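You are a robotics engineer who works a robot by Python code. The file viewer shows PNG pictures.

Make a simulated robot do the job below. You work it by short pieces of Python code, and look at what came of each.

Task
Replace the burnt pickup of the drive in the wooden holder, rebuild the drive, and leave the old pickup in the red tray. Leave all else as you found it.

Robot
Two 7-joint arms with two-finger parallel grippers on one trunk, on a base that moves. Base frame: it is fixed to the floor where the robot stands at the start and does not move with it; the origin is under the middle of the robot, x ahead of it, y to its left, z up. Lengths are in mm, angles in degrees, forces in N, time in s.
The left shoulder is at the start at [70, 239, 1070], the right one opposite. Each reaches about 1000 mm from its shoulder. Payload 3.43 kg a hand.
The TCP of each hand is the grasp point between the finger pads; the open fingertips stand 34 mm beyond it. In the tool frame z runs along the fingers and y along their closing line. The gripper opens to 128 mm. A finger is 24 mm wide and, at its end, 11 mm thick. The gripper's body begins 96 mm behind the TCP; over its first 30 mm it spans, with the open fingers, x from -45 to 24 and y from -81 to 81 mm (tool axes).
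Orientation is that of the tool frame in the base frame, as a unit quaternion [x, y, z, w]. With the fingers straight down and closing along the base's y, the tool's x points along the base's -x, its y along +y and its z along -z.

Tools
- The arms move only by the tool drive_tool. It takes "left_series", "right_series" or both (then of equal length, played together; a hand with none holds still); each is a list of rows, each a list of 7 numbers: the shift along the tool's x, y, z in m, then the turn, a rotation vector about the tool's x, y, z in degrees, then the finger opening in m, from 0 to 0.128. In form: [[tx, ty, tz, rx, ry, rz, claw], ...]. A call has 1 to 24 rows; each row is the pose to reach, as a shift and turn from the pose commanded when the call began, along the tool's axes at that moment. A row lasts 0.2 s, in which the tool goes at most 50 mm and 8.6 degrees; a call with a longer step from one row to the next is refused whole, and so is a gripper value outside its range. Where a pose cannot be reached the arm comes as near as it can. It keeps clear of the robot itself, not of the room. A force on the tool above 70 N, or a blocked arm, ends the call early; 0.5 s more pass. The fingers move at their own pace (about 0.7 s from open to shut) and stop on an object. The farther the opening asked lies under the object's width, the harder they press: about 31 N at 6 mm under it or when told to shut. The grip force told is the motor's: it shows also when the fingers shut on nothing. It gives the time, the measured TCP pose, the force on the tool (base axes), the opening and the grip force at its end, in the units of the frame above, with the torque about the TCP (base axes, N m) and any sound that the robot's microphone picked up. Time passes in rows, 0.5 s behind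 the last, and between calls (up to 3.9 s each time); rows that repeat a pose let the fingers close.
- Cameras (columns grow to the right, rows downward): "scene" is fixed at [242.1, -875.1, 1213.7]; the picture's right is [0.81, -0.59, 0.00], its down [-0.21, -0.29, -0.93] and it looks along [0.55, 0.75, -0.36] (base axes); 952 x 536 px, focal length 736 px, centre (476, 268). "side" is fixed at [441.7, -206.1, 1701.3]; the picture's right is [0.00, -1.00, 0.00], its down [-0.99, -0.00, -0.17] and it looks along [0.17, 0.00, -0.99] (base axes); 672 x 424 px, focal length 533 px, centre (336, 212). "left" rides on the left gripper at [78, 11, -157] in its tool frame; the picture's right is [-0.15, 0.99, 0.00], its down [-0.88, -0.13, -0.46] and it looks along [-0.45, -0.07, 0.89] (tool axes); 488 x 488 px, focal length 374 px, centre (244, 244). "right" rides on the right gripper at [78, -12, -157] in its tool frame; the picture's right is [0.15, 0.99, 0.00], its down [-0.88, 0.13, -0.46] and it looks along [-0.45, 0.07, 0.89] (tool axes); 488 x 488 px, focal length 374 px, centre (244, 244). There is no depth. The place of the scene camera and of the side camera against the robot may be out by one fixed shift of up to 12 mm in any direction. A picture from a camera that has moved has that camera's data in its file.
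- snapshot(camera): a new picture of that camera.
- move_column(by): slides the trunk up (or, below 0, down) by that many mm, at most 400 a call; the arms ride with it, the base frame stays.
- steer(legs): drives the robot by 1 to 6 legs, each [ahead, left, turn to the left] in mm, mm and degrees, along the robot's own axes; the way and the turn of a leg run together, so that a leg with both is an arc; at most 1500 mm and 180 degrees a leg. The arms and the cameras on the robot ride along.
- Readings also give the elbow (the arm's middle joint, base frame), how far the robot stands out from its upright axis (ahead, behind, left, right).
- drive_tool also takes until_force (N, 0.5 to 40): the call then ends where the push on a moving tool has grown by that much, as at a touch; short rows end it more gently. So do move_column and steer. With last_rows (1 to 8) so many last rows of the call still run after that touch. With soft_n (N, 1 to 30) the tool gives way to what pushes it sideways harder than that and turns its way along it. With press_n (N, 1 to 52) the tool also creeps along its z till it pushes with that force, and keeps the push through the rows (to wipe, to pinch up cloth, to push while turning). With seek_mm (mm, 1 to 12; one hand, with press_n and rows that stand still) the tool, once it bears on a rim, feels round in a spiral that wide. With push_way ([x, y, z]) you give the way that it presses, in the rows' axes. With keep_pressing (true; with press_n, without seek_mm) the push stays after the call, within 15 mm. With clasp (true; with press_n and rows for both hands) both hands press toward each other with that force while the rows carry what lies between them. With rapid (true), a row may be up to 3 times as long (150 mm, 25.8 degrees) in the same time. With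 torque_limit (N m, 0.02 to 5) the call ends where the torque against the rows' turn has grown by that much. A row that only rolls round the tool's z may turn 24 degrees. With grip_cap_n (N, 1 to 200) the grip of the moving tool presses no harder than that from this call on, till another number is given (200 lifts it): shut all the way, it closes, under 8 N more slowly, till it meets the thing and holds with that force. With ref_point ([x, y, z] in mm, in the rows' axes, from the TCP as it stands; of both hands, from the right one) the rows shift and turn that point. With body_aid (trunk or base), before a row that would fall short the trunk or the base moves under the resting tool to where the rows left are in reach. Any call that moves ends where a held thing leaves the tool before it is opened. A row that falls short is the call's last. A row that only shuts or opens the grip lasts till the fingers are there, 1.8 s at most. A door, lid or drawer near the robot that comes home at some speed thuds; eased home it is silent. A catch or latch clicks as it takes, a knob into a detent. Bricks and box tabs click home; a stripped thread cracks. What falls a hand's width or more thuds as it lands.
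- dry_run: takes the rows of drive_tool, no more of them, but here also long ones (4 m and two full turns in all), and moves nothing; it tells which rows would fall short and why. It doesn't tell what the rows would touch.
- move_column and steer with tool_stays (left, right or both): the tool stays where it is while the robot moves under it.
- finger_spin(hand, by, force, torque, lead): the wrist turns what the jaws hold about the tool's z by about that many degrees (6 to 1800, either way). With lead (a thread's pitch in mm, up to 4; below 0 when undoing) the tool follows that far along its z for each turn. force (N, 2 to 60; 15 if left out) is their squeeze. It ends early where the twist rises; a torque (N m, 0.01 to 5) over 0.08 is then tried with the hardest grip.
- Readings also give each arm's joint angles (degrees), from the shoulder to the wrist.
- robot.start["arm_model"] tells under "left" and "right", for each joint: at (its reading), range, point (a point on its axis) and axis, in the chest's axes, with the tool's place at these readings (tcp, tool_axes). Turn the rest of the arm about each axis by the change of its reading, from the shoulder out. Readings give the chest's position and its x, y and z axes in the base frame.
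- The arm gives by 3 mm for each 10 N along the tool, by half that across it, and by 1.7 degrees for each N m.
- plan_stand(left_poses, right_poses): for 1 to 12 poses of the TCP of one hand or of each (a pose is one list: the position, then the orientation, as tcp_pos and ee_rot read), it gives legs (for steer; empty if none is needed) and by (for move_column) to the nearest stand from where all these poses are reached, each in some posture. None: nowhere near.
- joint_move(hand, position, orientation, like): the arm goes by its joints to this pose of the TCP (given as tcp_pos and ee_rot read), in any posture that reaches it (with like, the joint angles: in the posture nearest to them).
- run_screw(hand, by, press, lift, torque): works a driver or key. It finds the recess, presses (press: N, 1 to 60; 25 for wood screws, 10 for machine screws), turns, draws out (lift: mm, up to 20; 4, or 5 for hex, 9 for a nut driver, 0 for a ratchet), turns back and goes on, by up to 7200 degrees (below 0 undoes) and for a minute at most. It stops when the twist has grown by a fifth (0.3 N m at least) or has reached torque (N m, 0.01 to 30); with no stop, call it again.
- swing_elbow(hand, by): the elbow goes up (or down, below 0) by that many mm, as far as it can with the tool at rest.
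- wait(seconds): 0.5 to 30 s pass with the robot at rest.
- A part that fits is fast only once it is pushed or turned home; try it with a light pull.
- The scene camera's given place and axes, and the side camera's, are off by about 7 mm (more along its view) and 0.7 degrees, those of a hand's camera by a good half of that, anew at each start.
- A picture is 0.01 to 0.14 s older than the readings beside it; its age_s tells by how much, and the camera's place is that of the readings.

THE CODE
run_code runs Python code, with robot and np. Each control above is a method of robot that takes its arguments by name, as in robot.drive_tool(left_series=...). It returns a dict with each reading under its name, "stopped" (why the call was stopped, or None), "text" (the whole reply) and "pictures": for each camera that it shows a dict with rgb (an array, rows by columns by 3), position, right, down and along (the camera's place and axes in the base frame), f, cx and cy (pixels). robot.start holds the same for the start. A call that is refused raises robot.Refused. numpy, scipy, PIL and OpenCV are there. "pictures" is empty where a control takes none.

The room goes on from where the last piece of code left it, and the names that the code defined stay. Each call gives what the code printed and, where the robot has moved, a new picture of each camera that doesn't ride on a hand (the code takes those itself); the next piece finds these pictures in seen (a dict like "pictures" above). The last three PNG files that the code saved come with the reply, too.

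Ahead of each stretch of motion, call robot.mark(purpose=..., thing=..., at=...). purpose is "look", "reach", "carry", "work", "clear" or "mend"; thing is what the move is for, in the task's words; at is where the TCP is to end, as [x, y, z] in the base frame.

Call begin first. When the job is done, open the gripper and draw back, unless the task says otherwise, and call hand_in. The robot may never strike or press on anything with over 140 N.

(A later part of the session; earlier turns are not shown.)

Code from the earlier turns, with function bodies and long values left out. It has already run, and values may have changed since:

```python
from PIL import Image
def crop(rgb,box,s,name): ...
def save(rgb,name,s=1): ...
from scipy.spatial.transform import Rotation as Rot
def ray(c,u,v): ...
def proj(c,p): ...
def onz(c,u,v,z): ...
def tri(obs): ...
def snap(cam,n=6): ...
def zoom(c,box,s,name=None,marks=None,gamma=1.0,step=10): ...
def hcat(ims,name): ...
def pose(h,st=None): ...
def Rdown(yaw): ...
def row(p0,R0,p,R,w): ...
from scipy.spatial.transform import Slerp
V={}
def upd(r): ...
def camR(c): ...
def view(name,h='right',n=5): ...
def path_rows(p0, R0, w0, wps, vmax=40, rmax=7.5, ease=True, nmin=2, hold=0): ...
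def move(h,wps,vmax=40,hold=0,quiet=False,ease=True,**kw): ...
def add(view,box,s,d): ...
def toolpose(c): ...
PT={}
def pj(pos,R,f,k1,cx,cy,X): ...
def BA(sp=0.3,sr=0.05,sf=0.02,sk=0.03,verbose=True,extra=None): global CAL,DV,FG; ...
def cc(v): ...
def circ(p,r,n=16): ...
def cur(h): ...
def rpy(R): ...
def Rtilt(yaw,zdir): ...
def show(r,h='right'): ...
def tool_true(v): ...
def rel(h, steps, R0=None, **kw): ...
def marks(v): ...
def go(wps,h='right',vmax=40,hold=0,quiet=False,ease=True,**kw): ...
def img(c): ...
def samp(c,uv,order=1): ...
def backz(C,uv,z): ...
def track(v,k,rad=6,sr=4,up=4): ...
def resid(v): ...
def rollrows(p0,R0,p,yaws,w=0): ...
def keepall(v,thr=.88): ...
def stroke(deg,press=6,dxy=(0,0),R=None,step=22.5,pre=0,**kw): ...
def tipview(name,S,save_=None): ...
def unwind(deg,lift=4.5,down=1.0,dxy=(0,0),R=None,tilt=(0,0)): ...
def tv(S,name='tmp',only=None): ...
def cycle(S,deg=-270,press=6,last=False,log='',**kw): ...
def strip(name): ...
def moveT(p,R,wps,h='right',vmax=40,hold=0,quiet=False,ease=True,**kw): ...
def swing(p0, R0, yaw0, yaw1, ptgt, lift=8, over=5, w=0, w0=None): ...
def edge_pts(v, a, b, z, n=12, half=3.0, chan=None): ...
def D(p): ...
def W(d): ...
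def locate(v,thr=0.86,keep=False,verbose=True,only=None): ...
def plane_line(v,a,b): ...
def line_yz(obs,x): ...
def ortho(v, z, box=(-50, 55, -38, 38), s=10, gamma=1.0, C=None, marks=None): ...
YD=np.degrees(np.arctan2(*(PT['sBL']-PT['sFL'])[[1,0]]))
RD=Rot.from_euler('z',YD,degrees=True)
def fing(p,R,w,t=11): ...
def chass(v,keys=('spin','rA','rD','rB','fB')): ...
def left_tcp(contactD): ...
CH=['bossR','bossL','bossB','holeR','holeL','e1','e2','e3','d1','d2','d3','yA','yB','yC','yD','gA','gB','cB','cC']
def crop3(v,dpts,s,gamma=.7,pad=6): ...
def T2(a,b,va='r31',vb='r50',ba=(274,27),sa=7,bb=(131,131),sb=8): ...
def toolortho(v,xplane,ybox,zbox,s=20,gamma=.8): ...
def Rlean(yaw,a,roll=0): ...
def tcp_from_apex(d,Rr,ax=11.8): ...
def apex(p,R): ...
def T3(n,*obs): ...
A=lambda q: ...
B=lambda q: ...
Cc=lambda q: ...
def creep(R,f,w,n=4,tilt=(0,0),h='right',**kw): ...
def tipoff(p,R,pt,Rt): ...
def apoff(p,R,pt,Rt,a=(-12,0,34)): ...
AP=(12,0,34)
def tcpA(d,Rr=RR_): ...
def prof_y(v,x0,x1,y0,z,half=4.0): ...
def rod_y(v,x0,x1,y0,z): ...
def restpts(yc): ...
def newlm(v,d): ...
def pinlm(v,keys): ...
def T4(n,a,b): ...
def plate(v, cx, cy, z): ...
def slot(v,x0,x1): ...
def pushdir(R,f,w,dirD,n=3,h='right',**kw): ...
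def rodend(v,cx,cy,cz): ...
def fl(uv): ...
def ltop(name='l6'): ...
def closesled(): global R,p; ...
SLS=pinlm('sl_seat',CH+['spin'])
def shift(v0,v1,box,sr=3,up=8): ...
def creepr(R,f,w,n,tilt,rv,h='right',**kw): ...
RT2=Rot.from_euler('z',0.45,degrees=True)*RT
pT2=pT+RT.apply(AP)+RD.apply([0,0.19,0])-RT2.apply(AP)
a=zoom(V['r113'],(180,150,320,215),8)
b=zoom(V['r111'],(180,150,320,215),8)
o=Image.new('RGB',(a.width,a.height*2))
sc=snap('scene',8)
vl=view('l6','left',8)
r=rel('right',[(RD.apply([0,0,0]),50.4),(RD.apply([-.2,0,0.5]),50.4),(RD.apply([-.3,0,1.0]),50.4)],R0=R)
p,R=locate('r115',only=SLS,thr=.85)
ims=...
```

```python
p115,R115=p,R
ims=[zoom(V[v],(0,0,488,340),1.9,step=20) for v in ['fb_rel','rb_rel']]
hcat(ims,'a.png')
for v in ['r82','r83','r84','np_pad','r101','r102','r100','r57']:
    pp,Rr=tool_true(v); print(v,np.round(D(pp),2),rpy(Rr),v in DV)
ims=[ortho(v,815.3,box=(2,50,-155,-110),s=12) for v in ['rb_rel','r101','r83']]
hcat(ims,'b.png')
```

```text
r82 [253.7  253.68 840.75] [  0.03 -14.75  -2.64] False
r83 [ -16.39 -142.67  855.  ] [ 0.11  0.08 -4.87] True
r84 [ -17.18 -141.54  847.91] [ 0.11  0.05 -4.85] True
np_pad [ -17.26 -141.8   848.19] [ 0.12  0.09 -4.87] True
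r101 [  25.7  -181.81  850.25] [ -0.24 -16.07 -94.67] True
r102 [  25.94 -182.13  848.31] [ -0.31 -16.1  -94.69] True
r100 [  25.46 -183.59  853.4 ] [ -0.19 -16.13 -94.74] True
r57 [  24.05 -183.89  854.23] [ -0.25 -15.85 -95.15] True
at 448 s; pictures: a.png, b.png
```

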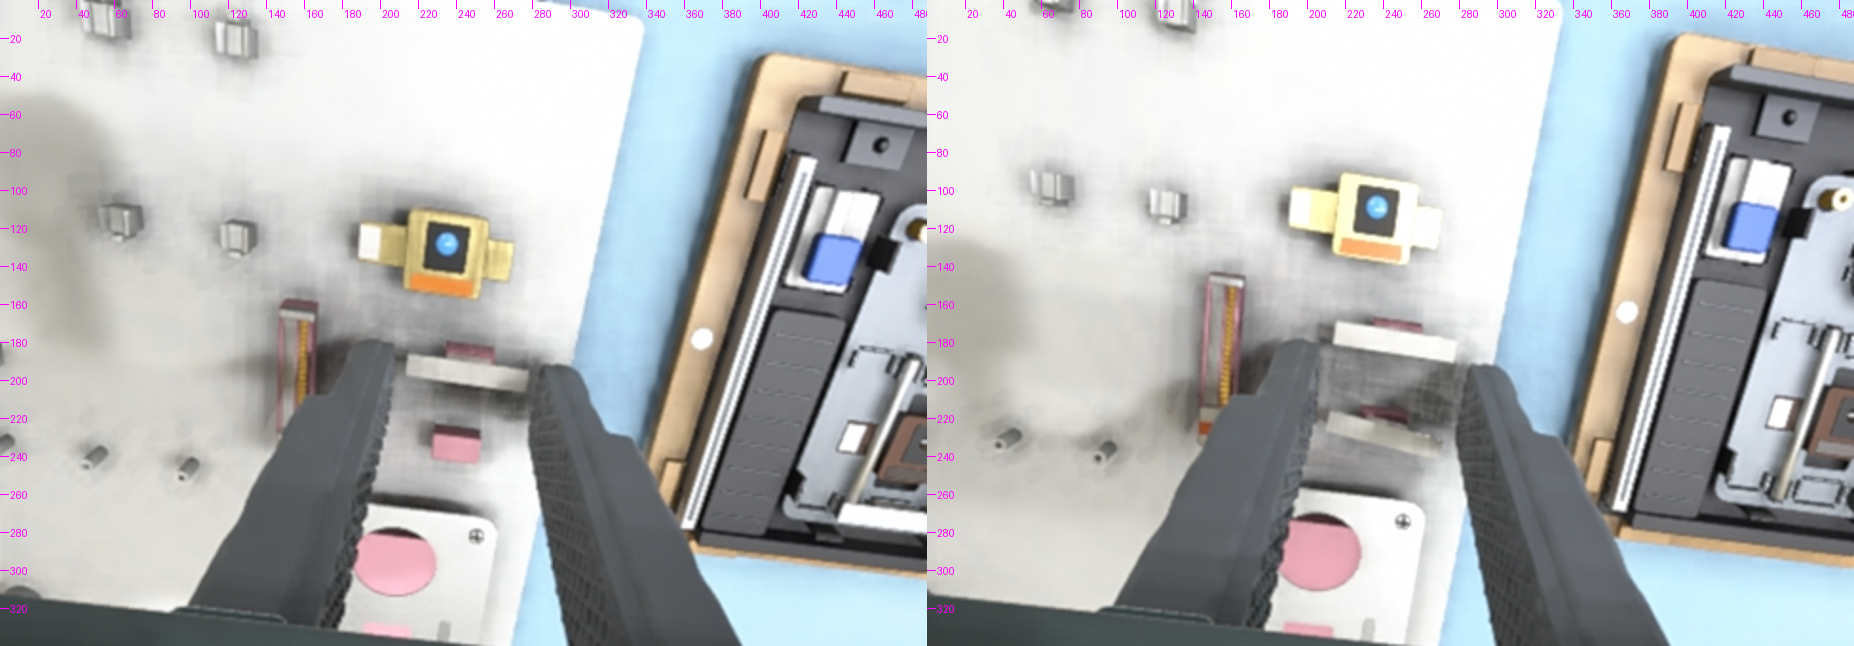

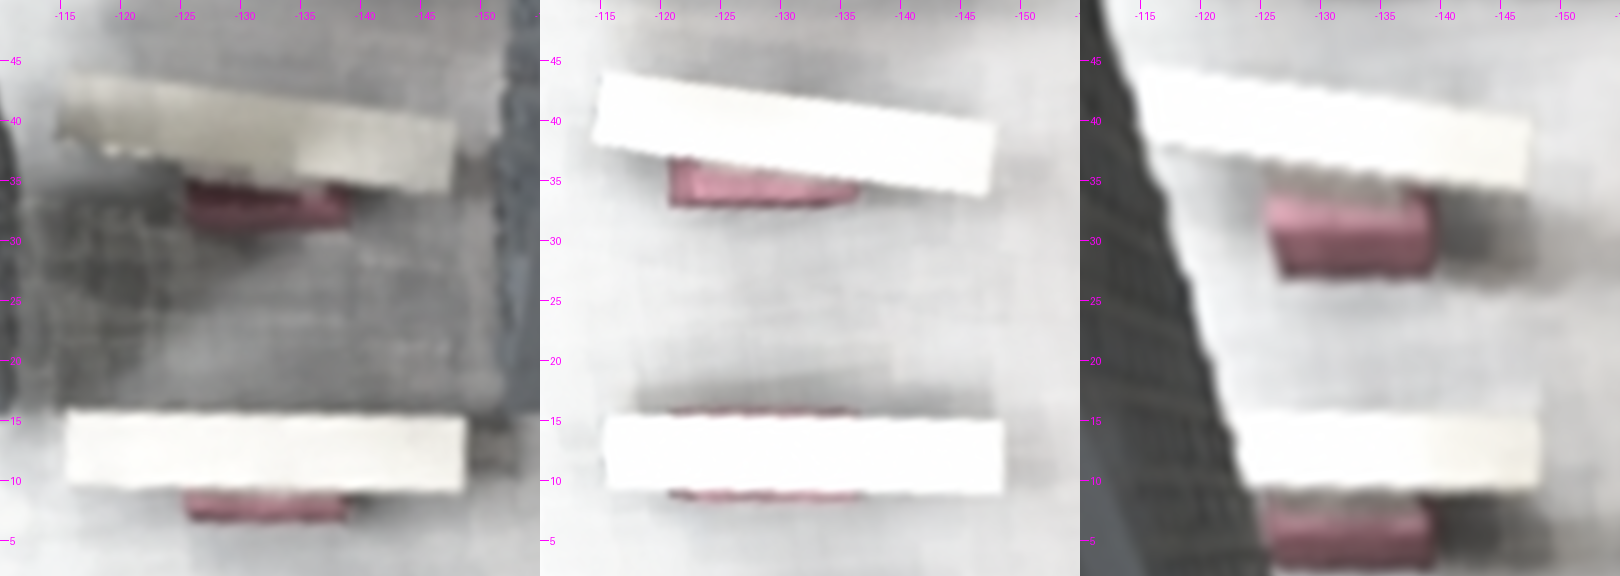

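```python
BL=newlm('fb_rel',{'u1':(62,116,811),'u2':(124,124,811),'u3':(56,12,811),'u4':(124,20,811),'u5':(49,242,807),'u6':(98,248,807),'u7':(250,282,811.5),'u8':(369,178,808),'u9':(429,126,816),'u10':(445,148,816),'u11':(463,76,811),'u12':(403,31,808),'u13':(423,83,816),'u14':(408,165,815),'u15':(398,104,812),'u16':(334,12,803)})
p,R=p115,R115
FBp=np.array([12.35,-132.1,815.35]); RF=Rdown(YD-0.7)
GF=W(FBp)+RF.apply([-10.2,0,0])+[0,0,34-1.4]
robot.mark(purpose='reach',thing='front clamp bar',at=[float(x) for x in GF])
Rm=Slerp([0,1],Rot.concatenate([R,RF]))
r=moveT(p,R,[(p+RD.apply([-.5,0,7]),R,50.4,4.5),(p+RD.apply([0,-10,26]),Rm(0.1),50.4,14),(GF+RD.apply([0,10,26]),Rm(0.92),39,30),(GF+[0,0,13],RF,39,12),(GF,RF,39,5)],hold=1)
view('r116'); p,R=locate('r116',only=BL,thr=.8)
print('off',RD.inv().apply(p-GF),'tip',tipoff(p,R,GF,RF))
zoom(V['r116'],(170,150,320,250),7,'a.png')
vl=view('l6','left',8); zoom(vl['f32'][::-1,::-1],(85,265,195,325),11,'c.png')
```

```text
t 451.9 pos [ 582.14 -401.82  847.15] rpy [-0.02 -0.33 -5.12] F [-0.1, 0.1, -0.5] T [0.03, 0.02, 0.0] w 39.1 gf 0.0 stopped None
    ["right joints allow a turn about the tool's z of: [300.0, -30.0]"]
r116 n 13 med 0.34 dv [ 0.53  0.4  -0.01 -0.02 -0.03 -0.09] TCP [ 582.77 -401.6   847.18] D [  23.45 -133.11  847.18] rpy [-0.04 -0.37 -5.21] out ['u9', 'u10', 'u11', 'u13', 'u14']
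off [ 0.9  -0.89 -0.77] tip [ 1.12 -0.91 -0.77]
at 452 s; pictures: scene, side, a.png, c.png
```

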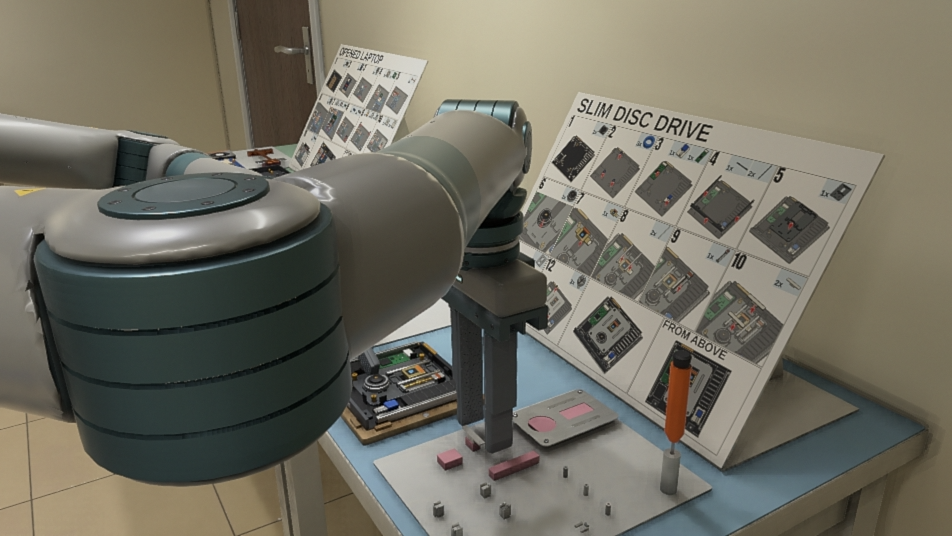

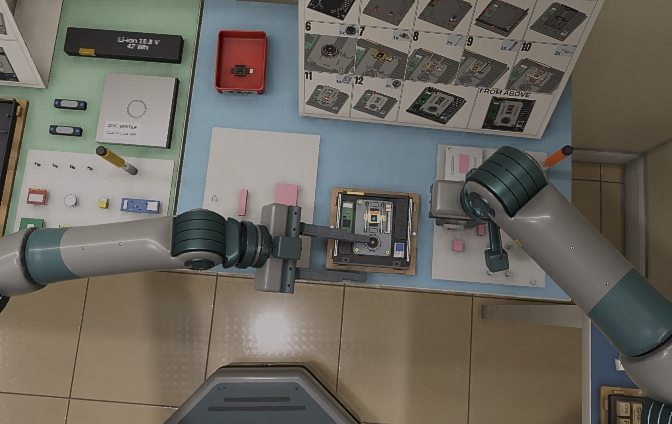

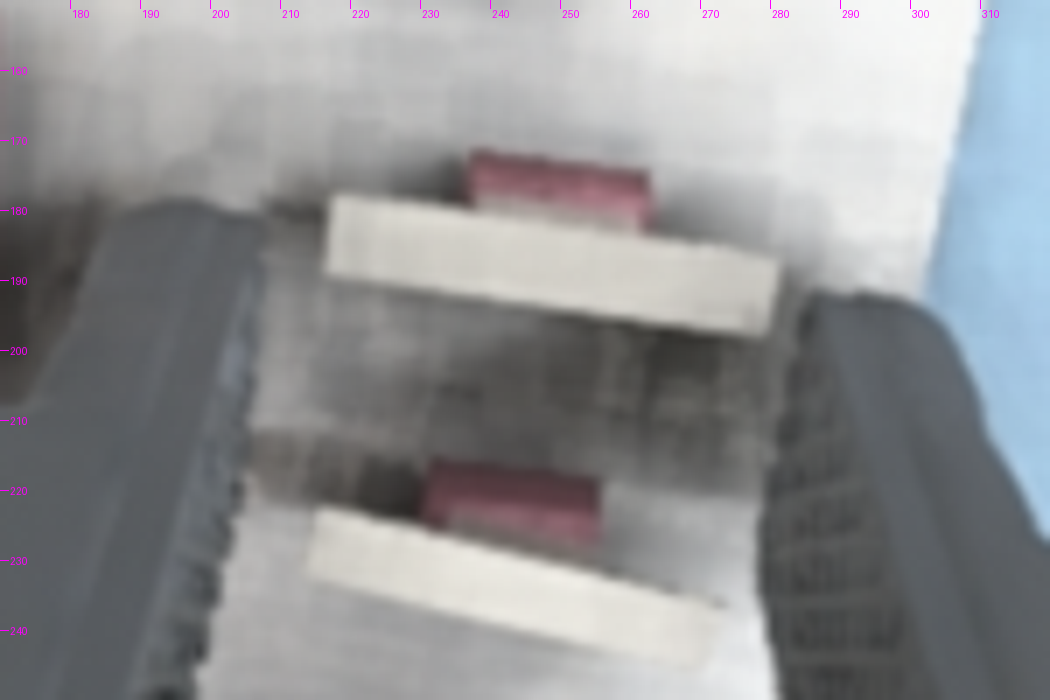

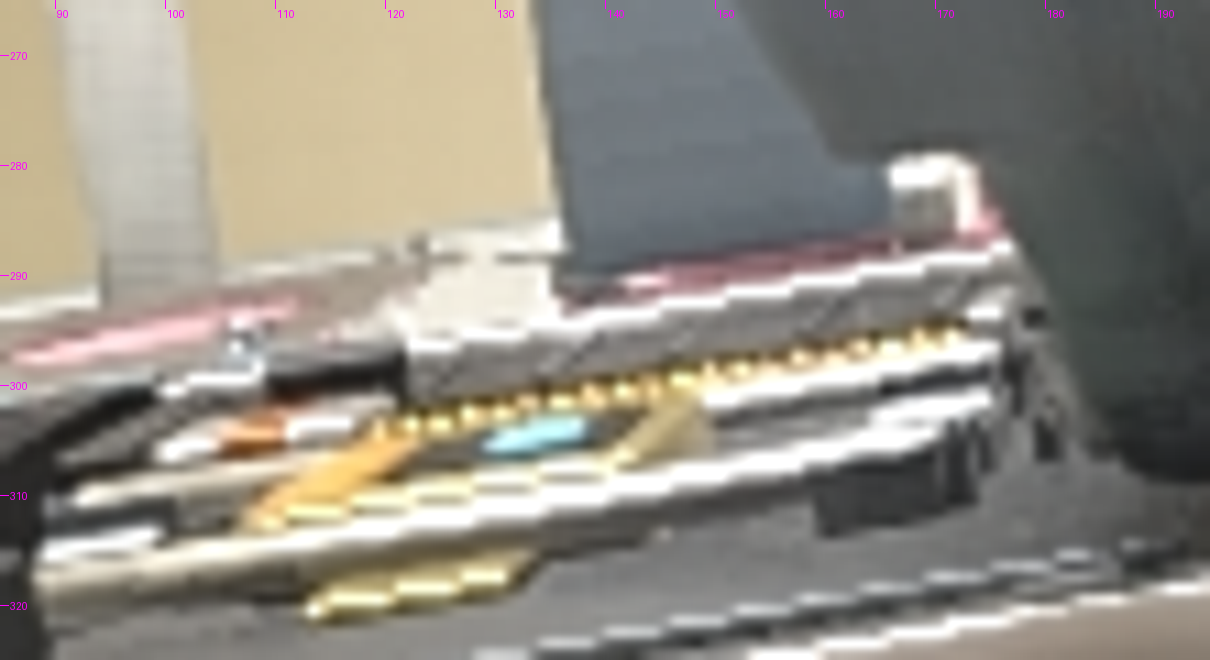

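```python
C=cc('r116')
print([(k,np.round(track('r116',k)[0]-proj(C,PT[k]),1)) for k in BL if track('r116',k) is not None])
d=RD.apply([-0.9,0.9,0.55])
r=rel('right',[(d,39),(d,39)]+[(d,22)]*4,R0=R,grip_cap_n=12,soft_n=2)
BL2=[k for k in BL if k not in('u9','u10','u11','u13','u14')]
view('fb_grip'); p,R=locate('fb_grip',only=BL2,thr=.8)
print('tip',tipoff(p,R,GF,RF))
def barfit(v,c,z,yaw=0):
    C=cc(v); Ry=Rot.from_euler('z',yaw,degrees=True); E={}
    for n,a,b in [('F1',(-3.15,-15),(-3.15,-9)),('F2',(-3.15,9),(-3.15,15)),('B',(3.15,-14),(3.15,14)),('R',(-2,-16.6),(2,-16.6)),('L',(-2,16.6),(2,16.6))]:
        pa,pb=[proj(C,W(np.array([c[0],c[1],z])+Ry.apply([q[0],q[1],0]))) for q in(a,b)]
        E[n]=Ry.inv().apply(np.array([D(q) for q in edge_pts(v,pa,pb,z,n=7,half=2.2)])-[c[0],c[1],z])
    F=np.r_[E['F1'],E['F2']]
    dx=(F[:,0].mean()+E['B'][:,0].mean())/2; dy=(E['R'][:,1].mean()+E['L'][:,1].mean())/2
    ya=-np.degrees((np.polyfit(F[:,1],F[:,0],1)[0]+np.polyfit(E['B'][:,1],E['B'][:,0],1)[0])/2)
    return np.array([c[0],c[1],z])+Ry.apply([dx,dy,0]),yaw+ya,(E['B'][:,0].mean()-F[:,0].mean(),E['L'][:,1].mean()-E['R'][:,1].mean())
print(barfit('r116',FBp,815.35,-.7)); print(barfit('fb_grip',FBp,815.35,-.7)); print(barfit('fb_seat2',(-4.7,-.2),817.1)); print(barfit('r32',(-4.7,-.2),817.1),barfit('r32',(39.25,-.2),817.1))
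zoom(V['fb_grip'],(170,150,320,250),7,'a.png')
```

```text
[('u1', array([-0.2, -0.2])), ('u2', array([-0.2, -0.2])), ('u4', array([-0.2,  0.1])), ('u5', array([ 0.1, -0.2])), ('u6', array([0.1, 0. ])), ('u7', array([ 0.3, -0. ])), ('u8', array([ 0.3, -0.2])), ('u9', array([-0. ,  1.2])), ('u10', array([0.2, 1. ])), ('u11', array([-0.1,  0.9])), ('u12', array([-0.2, -0.2])), ('u13', array([-0.2,  1.4])), ('u14', array([0.3, 1.4])), ('u15', array([ 0. , -0.3]))]
t 453.6 pos [ 581.99 -400.42  847.18] rpy [ 0.08 -0.27 -5.19] F [1.2, 0.0, -0.7] T [0.0, -0.02, 0.01] w 32.6 gf 11.3 stopped None
    ["right joints allow a turn about the tool's z of: [300.0, -30.0]"]
fb_grip n 8 med 0.16 dv [-0.18  0.41  0.91 -0.01 -0.01 -0.09] TCP [ 581.83 -400.17  848.1 ] D [  22.4  -131.77  848.1 ] rpy [ 0.06 -0.28 -5.28] out []
tip [0.02 0.49 0.15]
(array([  12.22, -132.02,  815.35]), np.float64(-0.8602399802017291), (np.float64(6.343192129537579), np.float64(33.18687466217496)))
(array([  12.48, -131.62,  815.35]), np.float64(-1.1786131272977673), (np.float64(6.325572239987502), np.float64(33.06404759917439)))
(array([ -4.52,   0.26, 817.1 ]), np.float64(-1.0049983848034085), (np.float64(6.5302070254364395), np.float64(33.53322287253124)))
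(array([ -4.8,   0. , 817.1]), np.float64(-0.16947018075202178), (np.float64(6.396969732390971), np.float64(33.479576034735985))) (array([ 39.46,   0.02, 817.1 ]), np.float64(-0.14752650704643644), (np.float64(6.81372789435733), np.float64(33.389759840720885)))
at 454 s; pictures: scene, side, a.png
```

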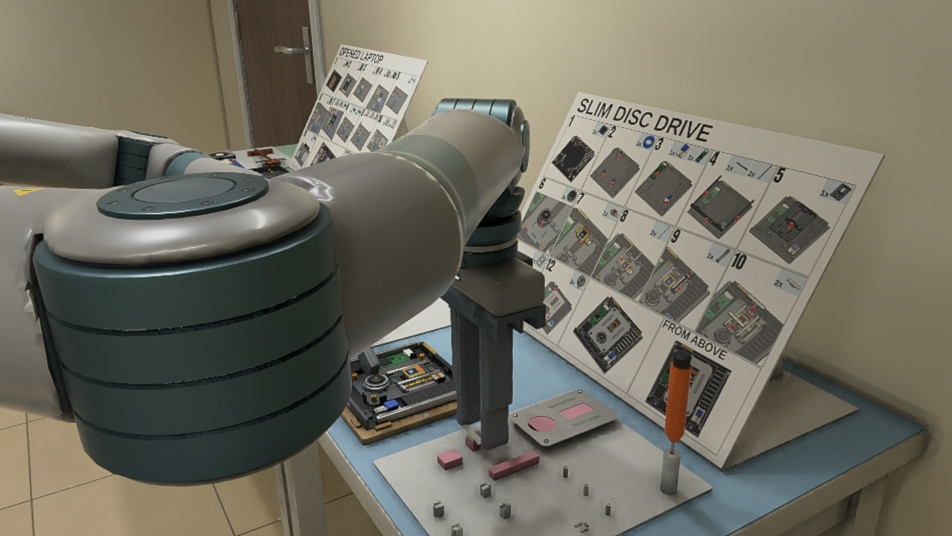

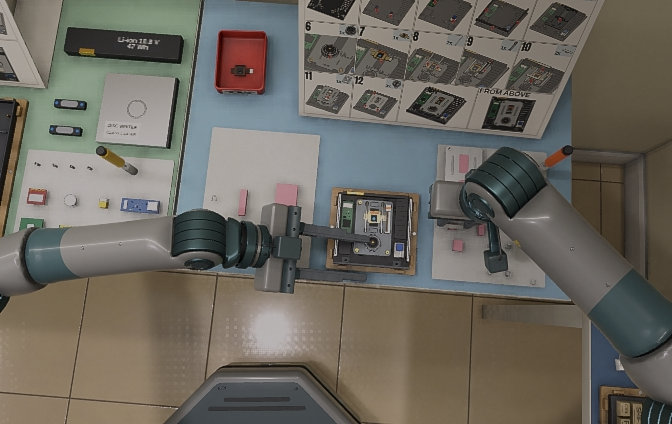

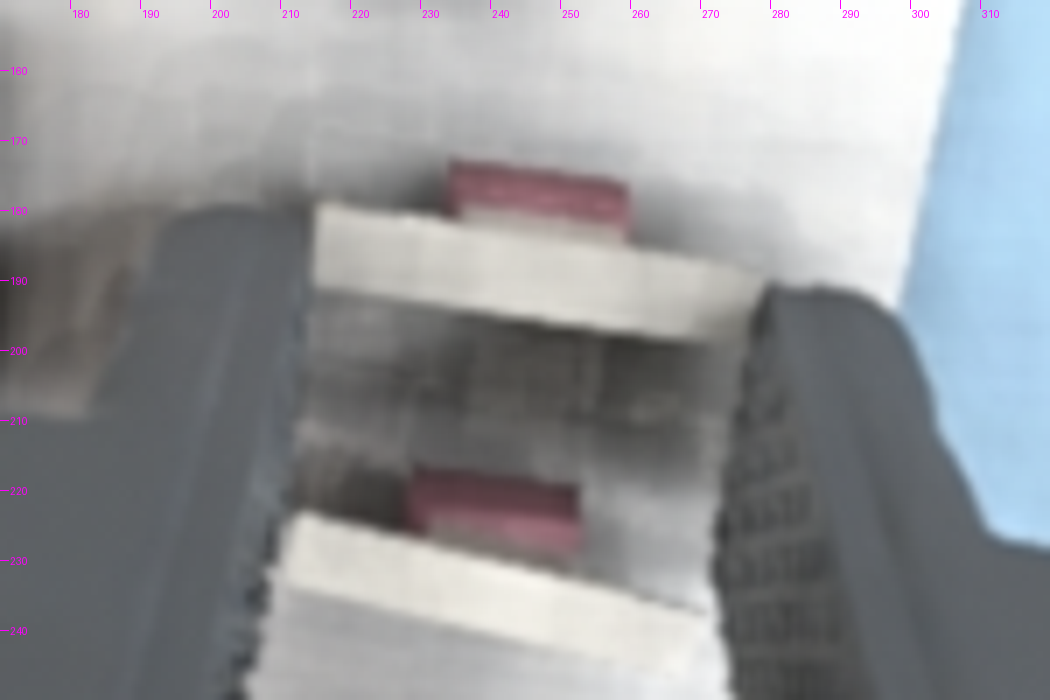

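```python
bc,by,_=barfit('fb_grip',FBp,815.35,-.7)
BT=R.inv().apply(W(bc)-p); RBin=R.inv()*Rot.from_euler('z',YD+by,degrees=True); print(BT)
FS=np.array([-4.75,-0.05,817.1]); RFt=Rot.from_euler('z',YD-0.15,degrees=True)*RBin.inv(); pFt=W(FS)-RFt.apply(BT); print(D(pFt),rpy(RFt))
robot.mark(purpose='carry',thing='front clamp bar',at=[float(x) for x in pFt])
r=moveT(p,R,[(p+[0,0,7],R,22,5),(p+RD.apply([0,8,26]),RFt,22,14),(pFt+RD.apply([2,-20,25]),RFt,22,28),(pFt+RD.apply([.6,0,17]),RFt,22,15),(pFt+RD.apply([.4,0,7]),RFt,22,6)],hold=1)
view('r117'); p,R=locate('r117',only=CH,thr=.8); chass('r117')
b=D(p+R.apply(BT)); print('bar',b,'off',b-FS, barfit('r117',b,b[2]))
zoom(V['r117'],(170,120,320,250),7,'a.png')
vl=view('l6','left',8); zoom(vl['f32'][::-1,::-1],(85,265,195,325),11,'c.png')
```

```text
[10.08  0.03 32.7 ]
[  5.17  -0.02 849.85] [ 0.06 -0.28 -4.25]
t 456.4 pos [ 575.18 -266.96  855.12] rpy [ 0.1  -0.3  -4.18] F [-0.6, -0.7, 0.2] T [0.01, -0.04, 0.01] w 32.6 gf 11.3 stopped None
    ["right joints allow a turn about the tool's z of: [290.0, -50.0]"]
r117 n 11 med 0.22 dv [-0.32  0.38  0.57  0.03  0.01 -0.13] TCP [ 574.84 -266.66  855.68] D [  4.21   0.68 855.68] rpy [ 0.14 -0.28 -4.31] out []
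   chassis: spin [-0.57  0.21] rD [4.61 1.74] fB [1.74 2.22]
bar [ -5.71   0.7  822.93] off [-0.96  0.75  5.83] (array([ -5.77,   0.72, 822.93]), np.float64(-0.2302647811427766), (np.float64(6.725824482843333), np.float64(33.21495965154185)))
at 456 s; pictures: scene, side, a.png, c.png
```

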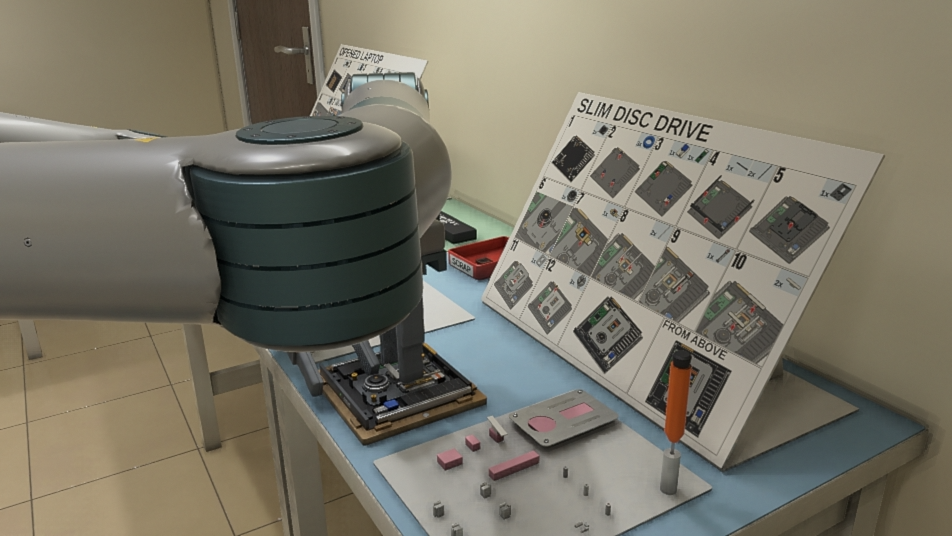

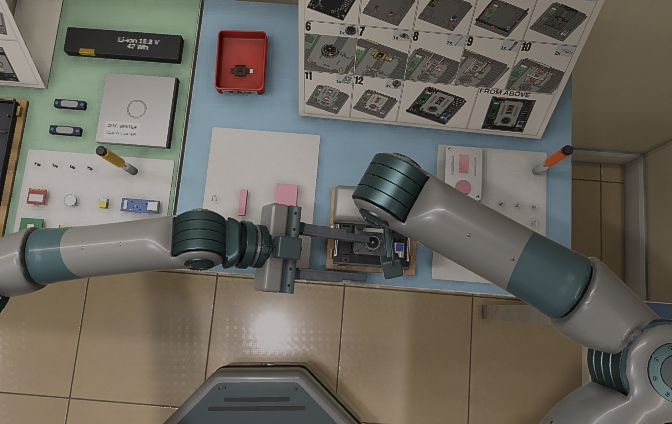

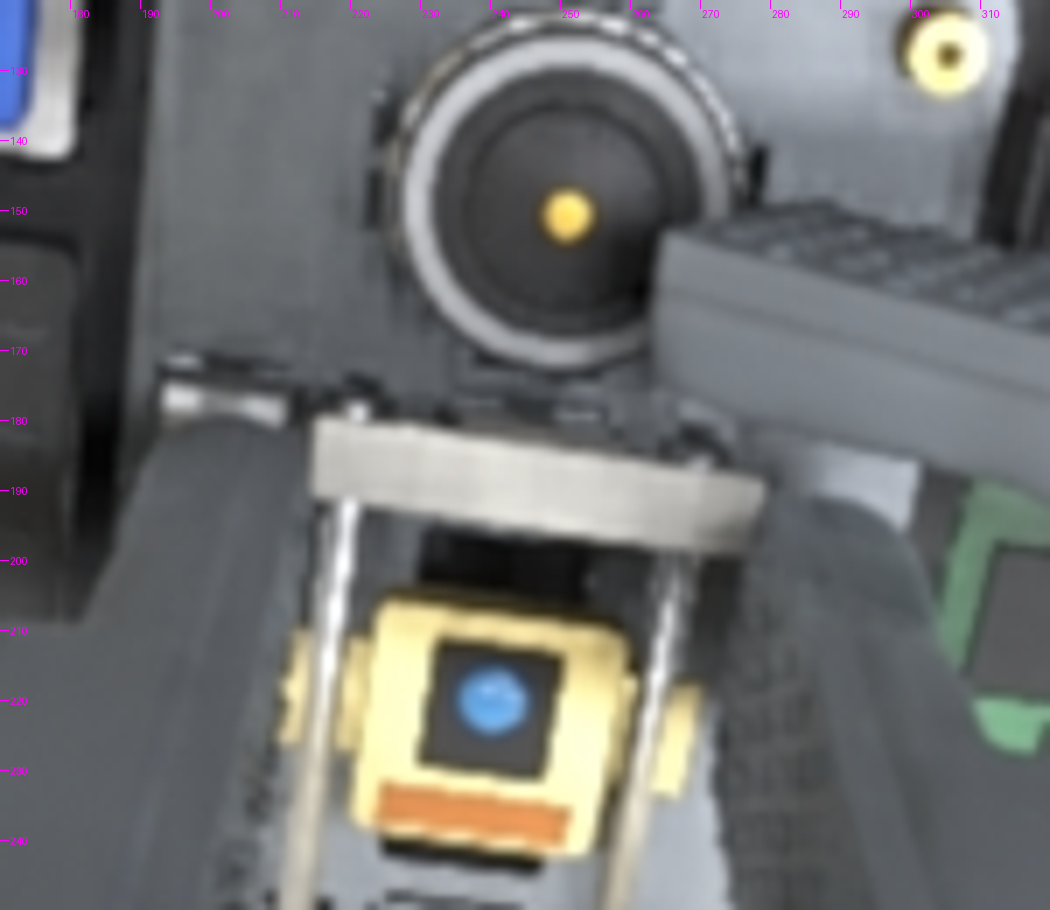

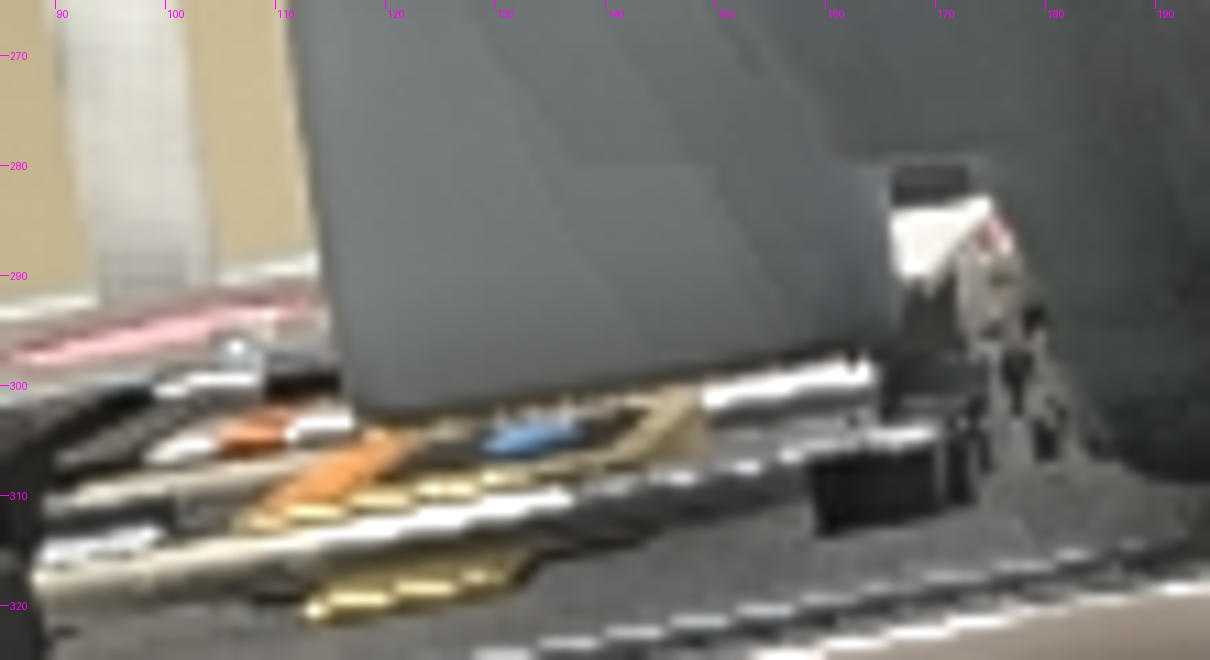

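```python
r=creep(R,3,22,n=2,tilt=(0.55,-0.42))
view('r118'); p,R=locate('r118',only=CH,thr=.8)
b=D(p+R.apply(BT)); print('bar',b,'off',b-FS, barfit('r118',b,b[2]))
```

```text
t 457.2 pos [ 575.14 -267.35  853.26] rpy [ 0.04 -0.33 -3.97] F [-0.5, 0.3, 0.9] T [-0.01, 0.05, 0.04] w 32.6 gf 11.6 stopped None
    ["right joints allow a turn about the tool's z of: [290.0, -50.0]"]
r118 n 11 med 0.21 dv [ 0.58  0.69  0.6   0.05 -0.01 -0.33] TCP [ 575.79 -266.97  853.89] D [  5.19   0.45 853.89] rpy [ 0.1  -0.34 -4.31] out []
bar [ -4.7    0.45 821.13] off [0.05 0.5  4.03] (array([ -4.65,   0.46, 821.13]), np.float64(0.5604575297237485), (np.float64(6.599717081383872), np.float64(33.20669920856237)))
at 457 s; pictures: scene, side
```

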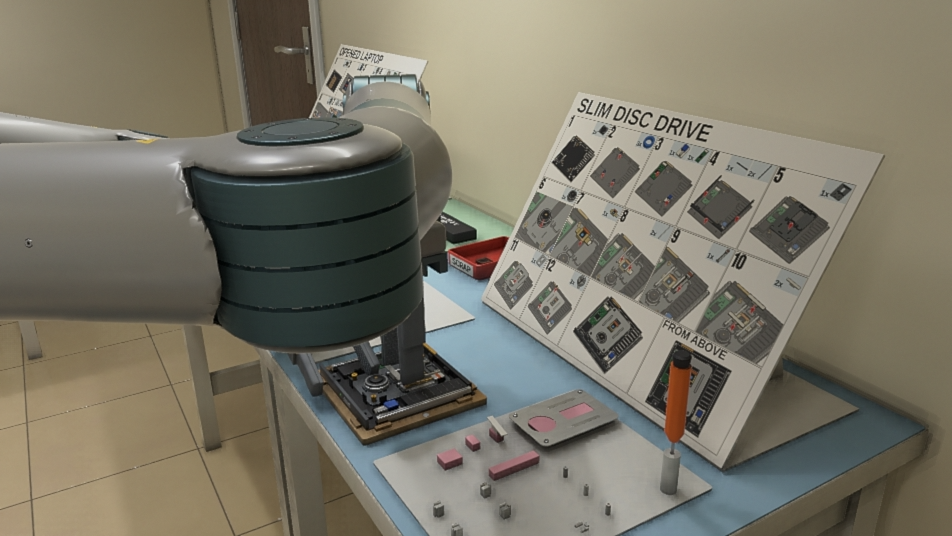

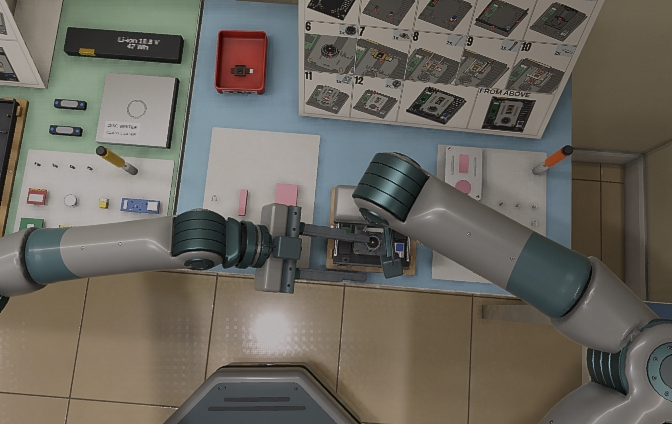

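```python
r=creep(R,3.5,22,n=5,tilt=(0,-0.16))
view('r119'); p,R=locate('r119',only=CH,thr=.8)
b=D(p+R.apply(BT)); print('bar',b,'off',b-FS, barfit('r119',b,b[2]), 'tip z',p[2]-34)
zoom(V['r119'],(170,140,320,250),7,'a.png')
vl=view('l6','left',8); zoom(vl['f32'][::-1,::-1],(85,275,195,325),11,'c.png')
```

```text
t 458.4 pos [ 576.98 -267.    848.73] rpy [ 0.1  -0.3  -4.12] F [-0.1, 0.1, 2.7] T [-0.02, 0.02, 0.0] w 32.6 gf 10.9 stopped None
    ["right joints allow a turn about the tool's z of: [290.0, -50.0]"]
r119 n 11 med 0.22 dv [-0.46 -0.74  1.66  0.    0.02 -0.16] TCP [ 576.49 -267.96  850.37] D [  5.96  -0.47 850.37] rpy [ 0.1  -0.28 -4.28] out []
bar [ -3.96  -0.48 817.62] off [ 0.79 -0.43  0.52] (array([ -3.99,  -0.55, 817.62]), np.float64(-0.6760947251154553), (np.float64(6.85047737920395), np.float64(33.093091515252496))) tip z 816.3690613253867
at 458 s; pictures: scene, side, a.png, c.png
```

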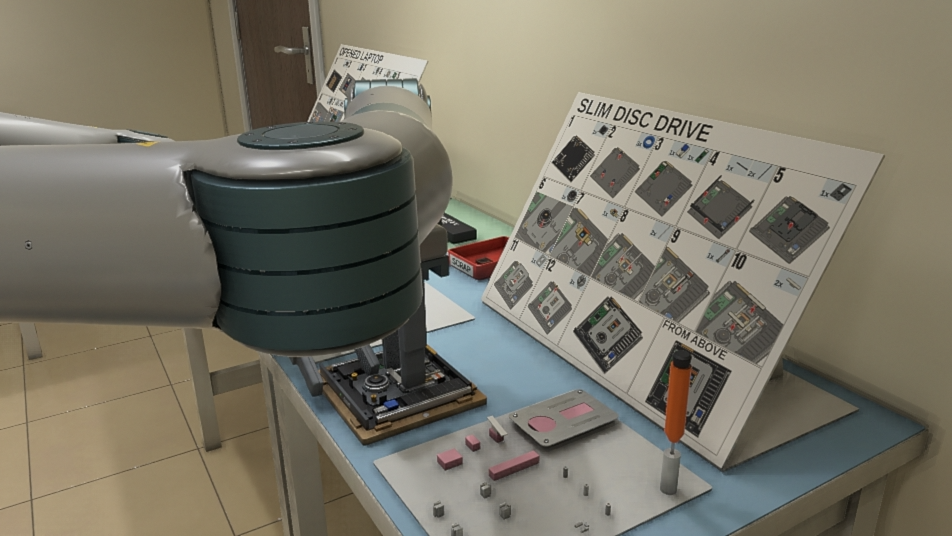

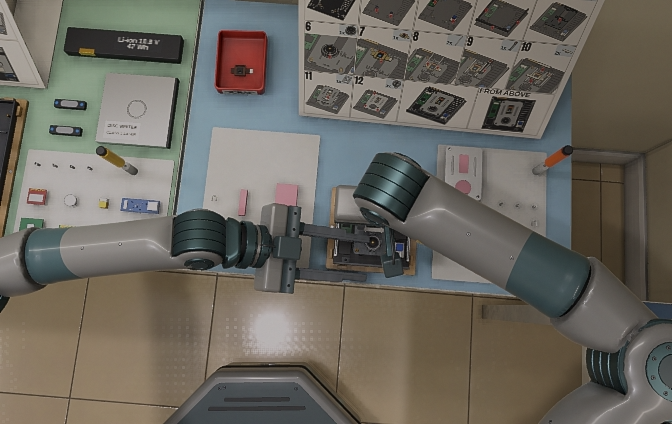

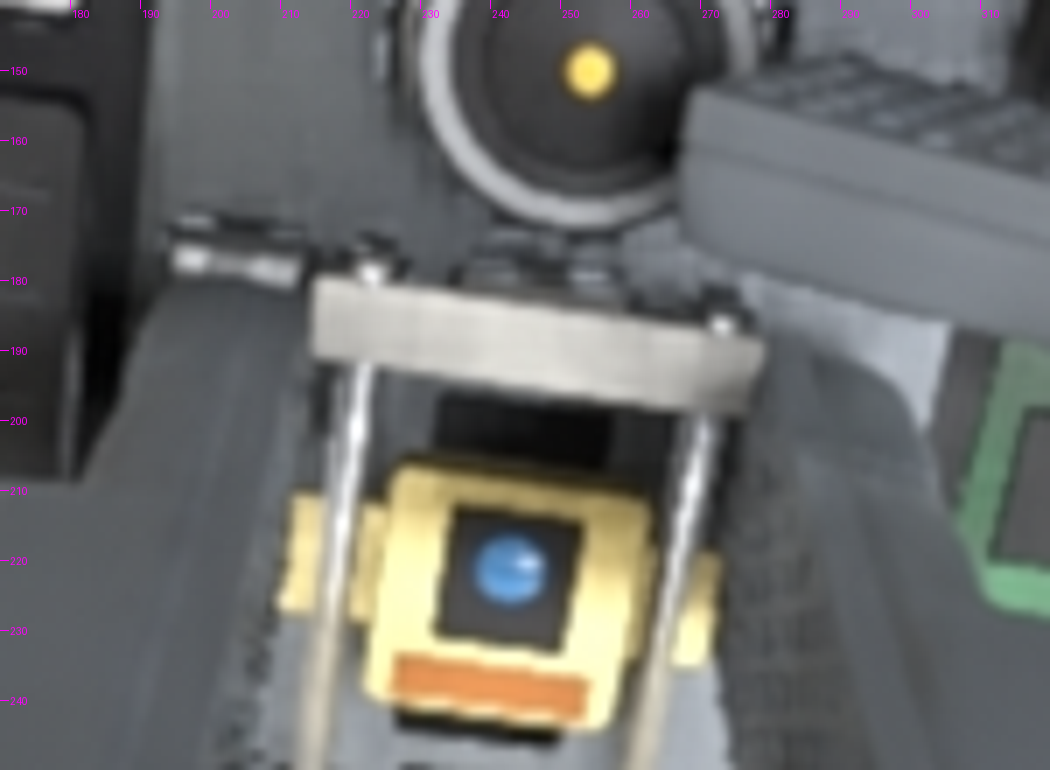

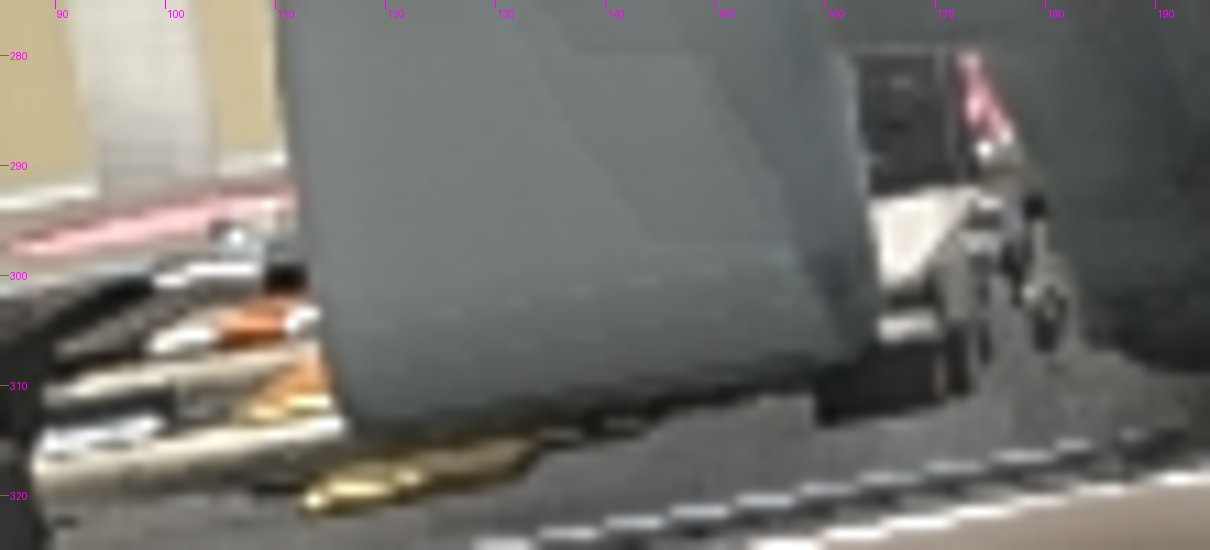

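```python
robot.mark(purpose='clear',thing='front clamp bar',at=[float(x) for x in p+[0,0,5]])
st=[([-.2,.15,0.8],22),([-.4,.3,0.9],22),([-.4,.3,0.9],37.5),([-.4,.3,1.0],37.5),([-.4,.3,3],37.5),([-.4,.3,6],37.5)]
r=rel('right',[(RD.apply(s),w) for s,w in st],R0=R)
view('r120'); p,R=locate('r120',only=CH,thr=.8)
print(barfit('r120',FS,817.1), 'tip z',p[2]-34)
a=ortho('r120',817.1,box=(-16,30,-30,24),s=13); b=ortho('r32',817.1,box=(-16,30,-30,24),s=13); hcat([a,b],'a.png')
vl=view('l6','left',8)
a=zoom(vl['f32'][::-1,::-1],(140,280,195,325),12); b=zoom(V['l4']['f32'][::-1,::-1],(140,278,195,323),12); hcat([a,b],'c.png')
```

```text
t 460.1 pos [ 576.83 -267.46  855.49] rpy [-0.07 -0.3  -4.05] F [0.2, -0.1, 0.0] T [0.01, 0.02, -0.03] w 37.7 gf 0.1 stopped None
    ["right joints allow a turn about the tool's z of: [290.0, -50.0]", 'heard: pop']
r120 n 12 med 0.29 dv [-0.48 -0.34 -0.41  0.    0.03 -0.11] TCP [ 576.29 -267.94  855.04] D [  5.76  -0.48 855.04] rpy [-0.07 -0.27 -4.17] out []
(array([ -4.38,   0.41, 817.1 ]), np.float64(-0.3404857211547705), (np.float64(6.655277295747708), np.float64(33.29738286073662))) tip z 821.0401049497966
at 460 s; pictures: scene, side, a.png, c.png
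```

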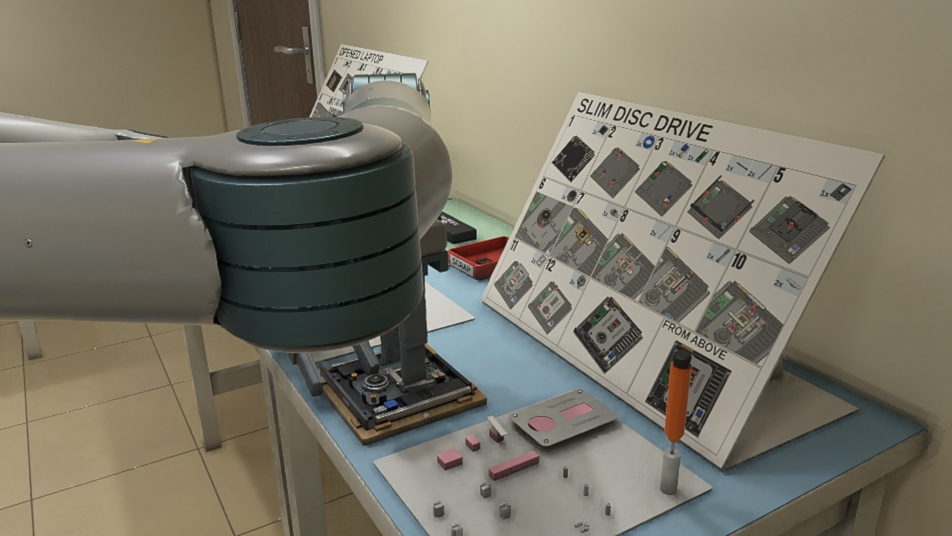

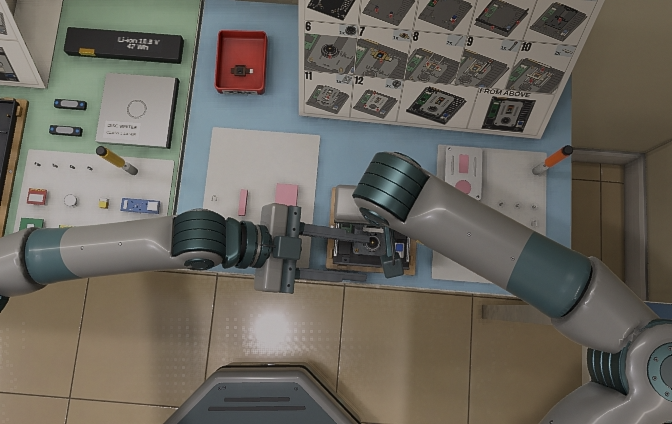

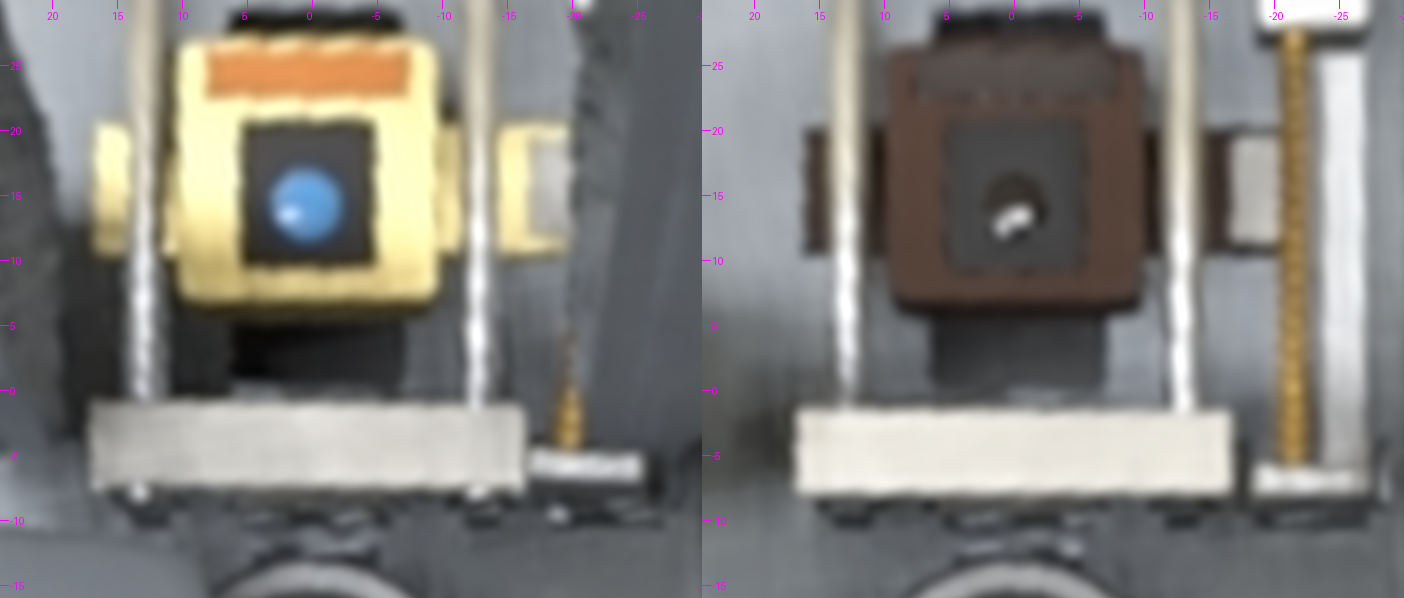

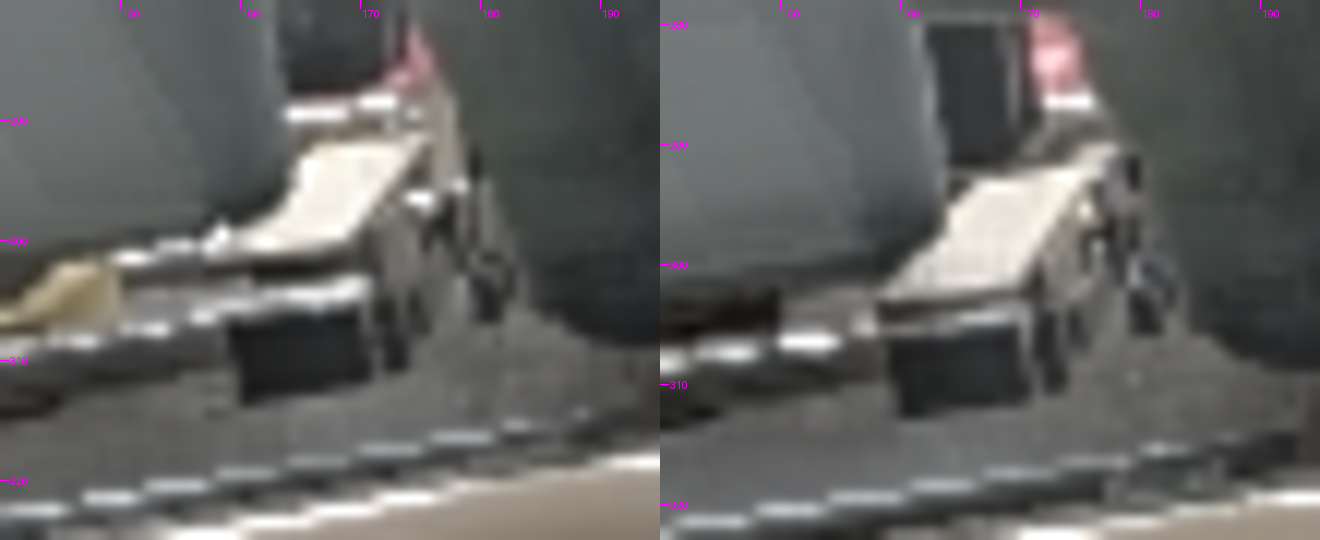

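```python
zoom(V['r120'],(170,150,300,280),8,'a.png',gamma=.8)
sc=snap('scene',12); zoom(sc,(385,350,465,405),13,'b.png',gamma=.7)
zoom(V['l6']['f32'][::-1,::-1],(85,275,195,325),12,'c.png',gamma=.8)
```

```text
at 460 s; pictures: a.png, b.png, c.png
```

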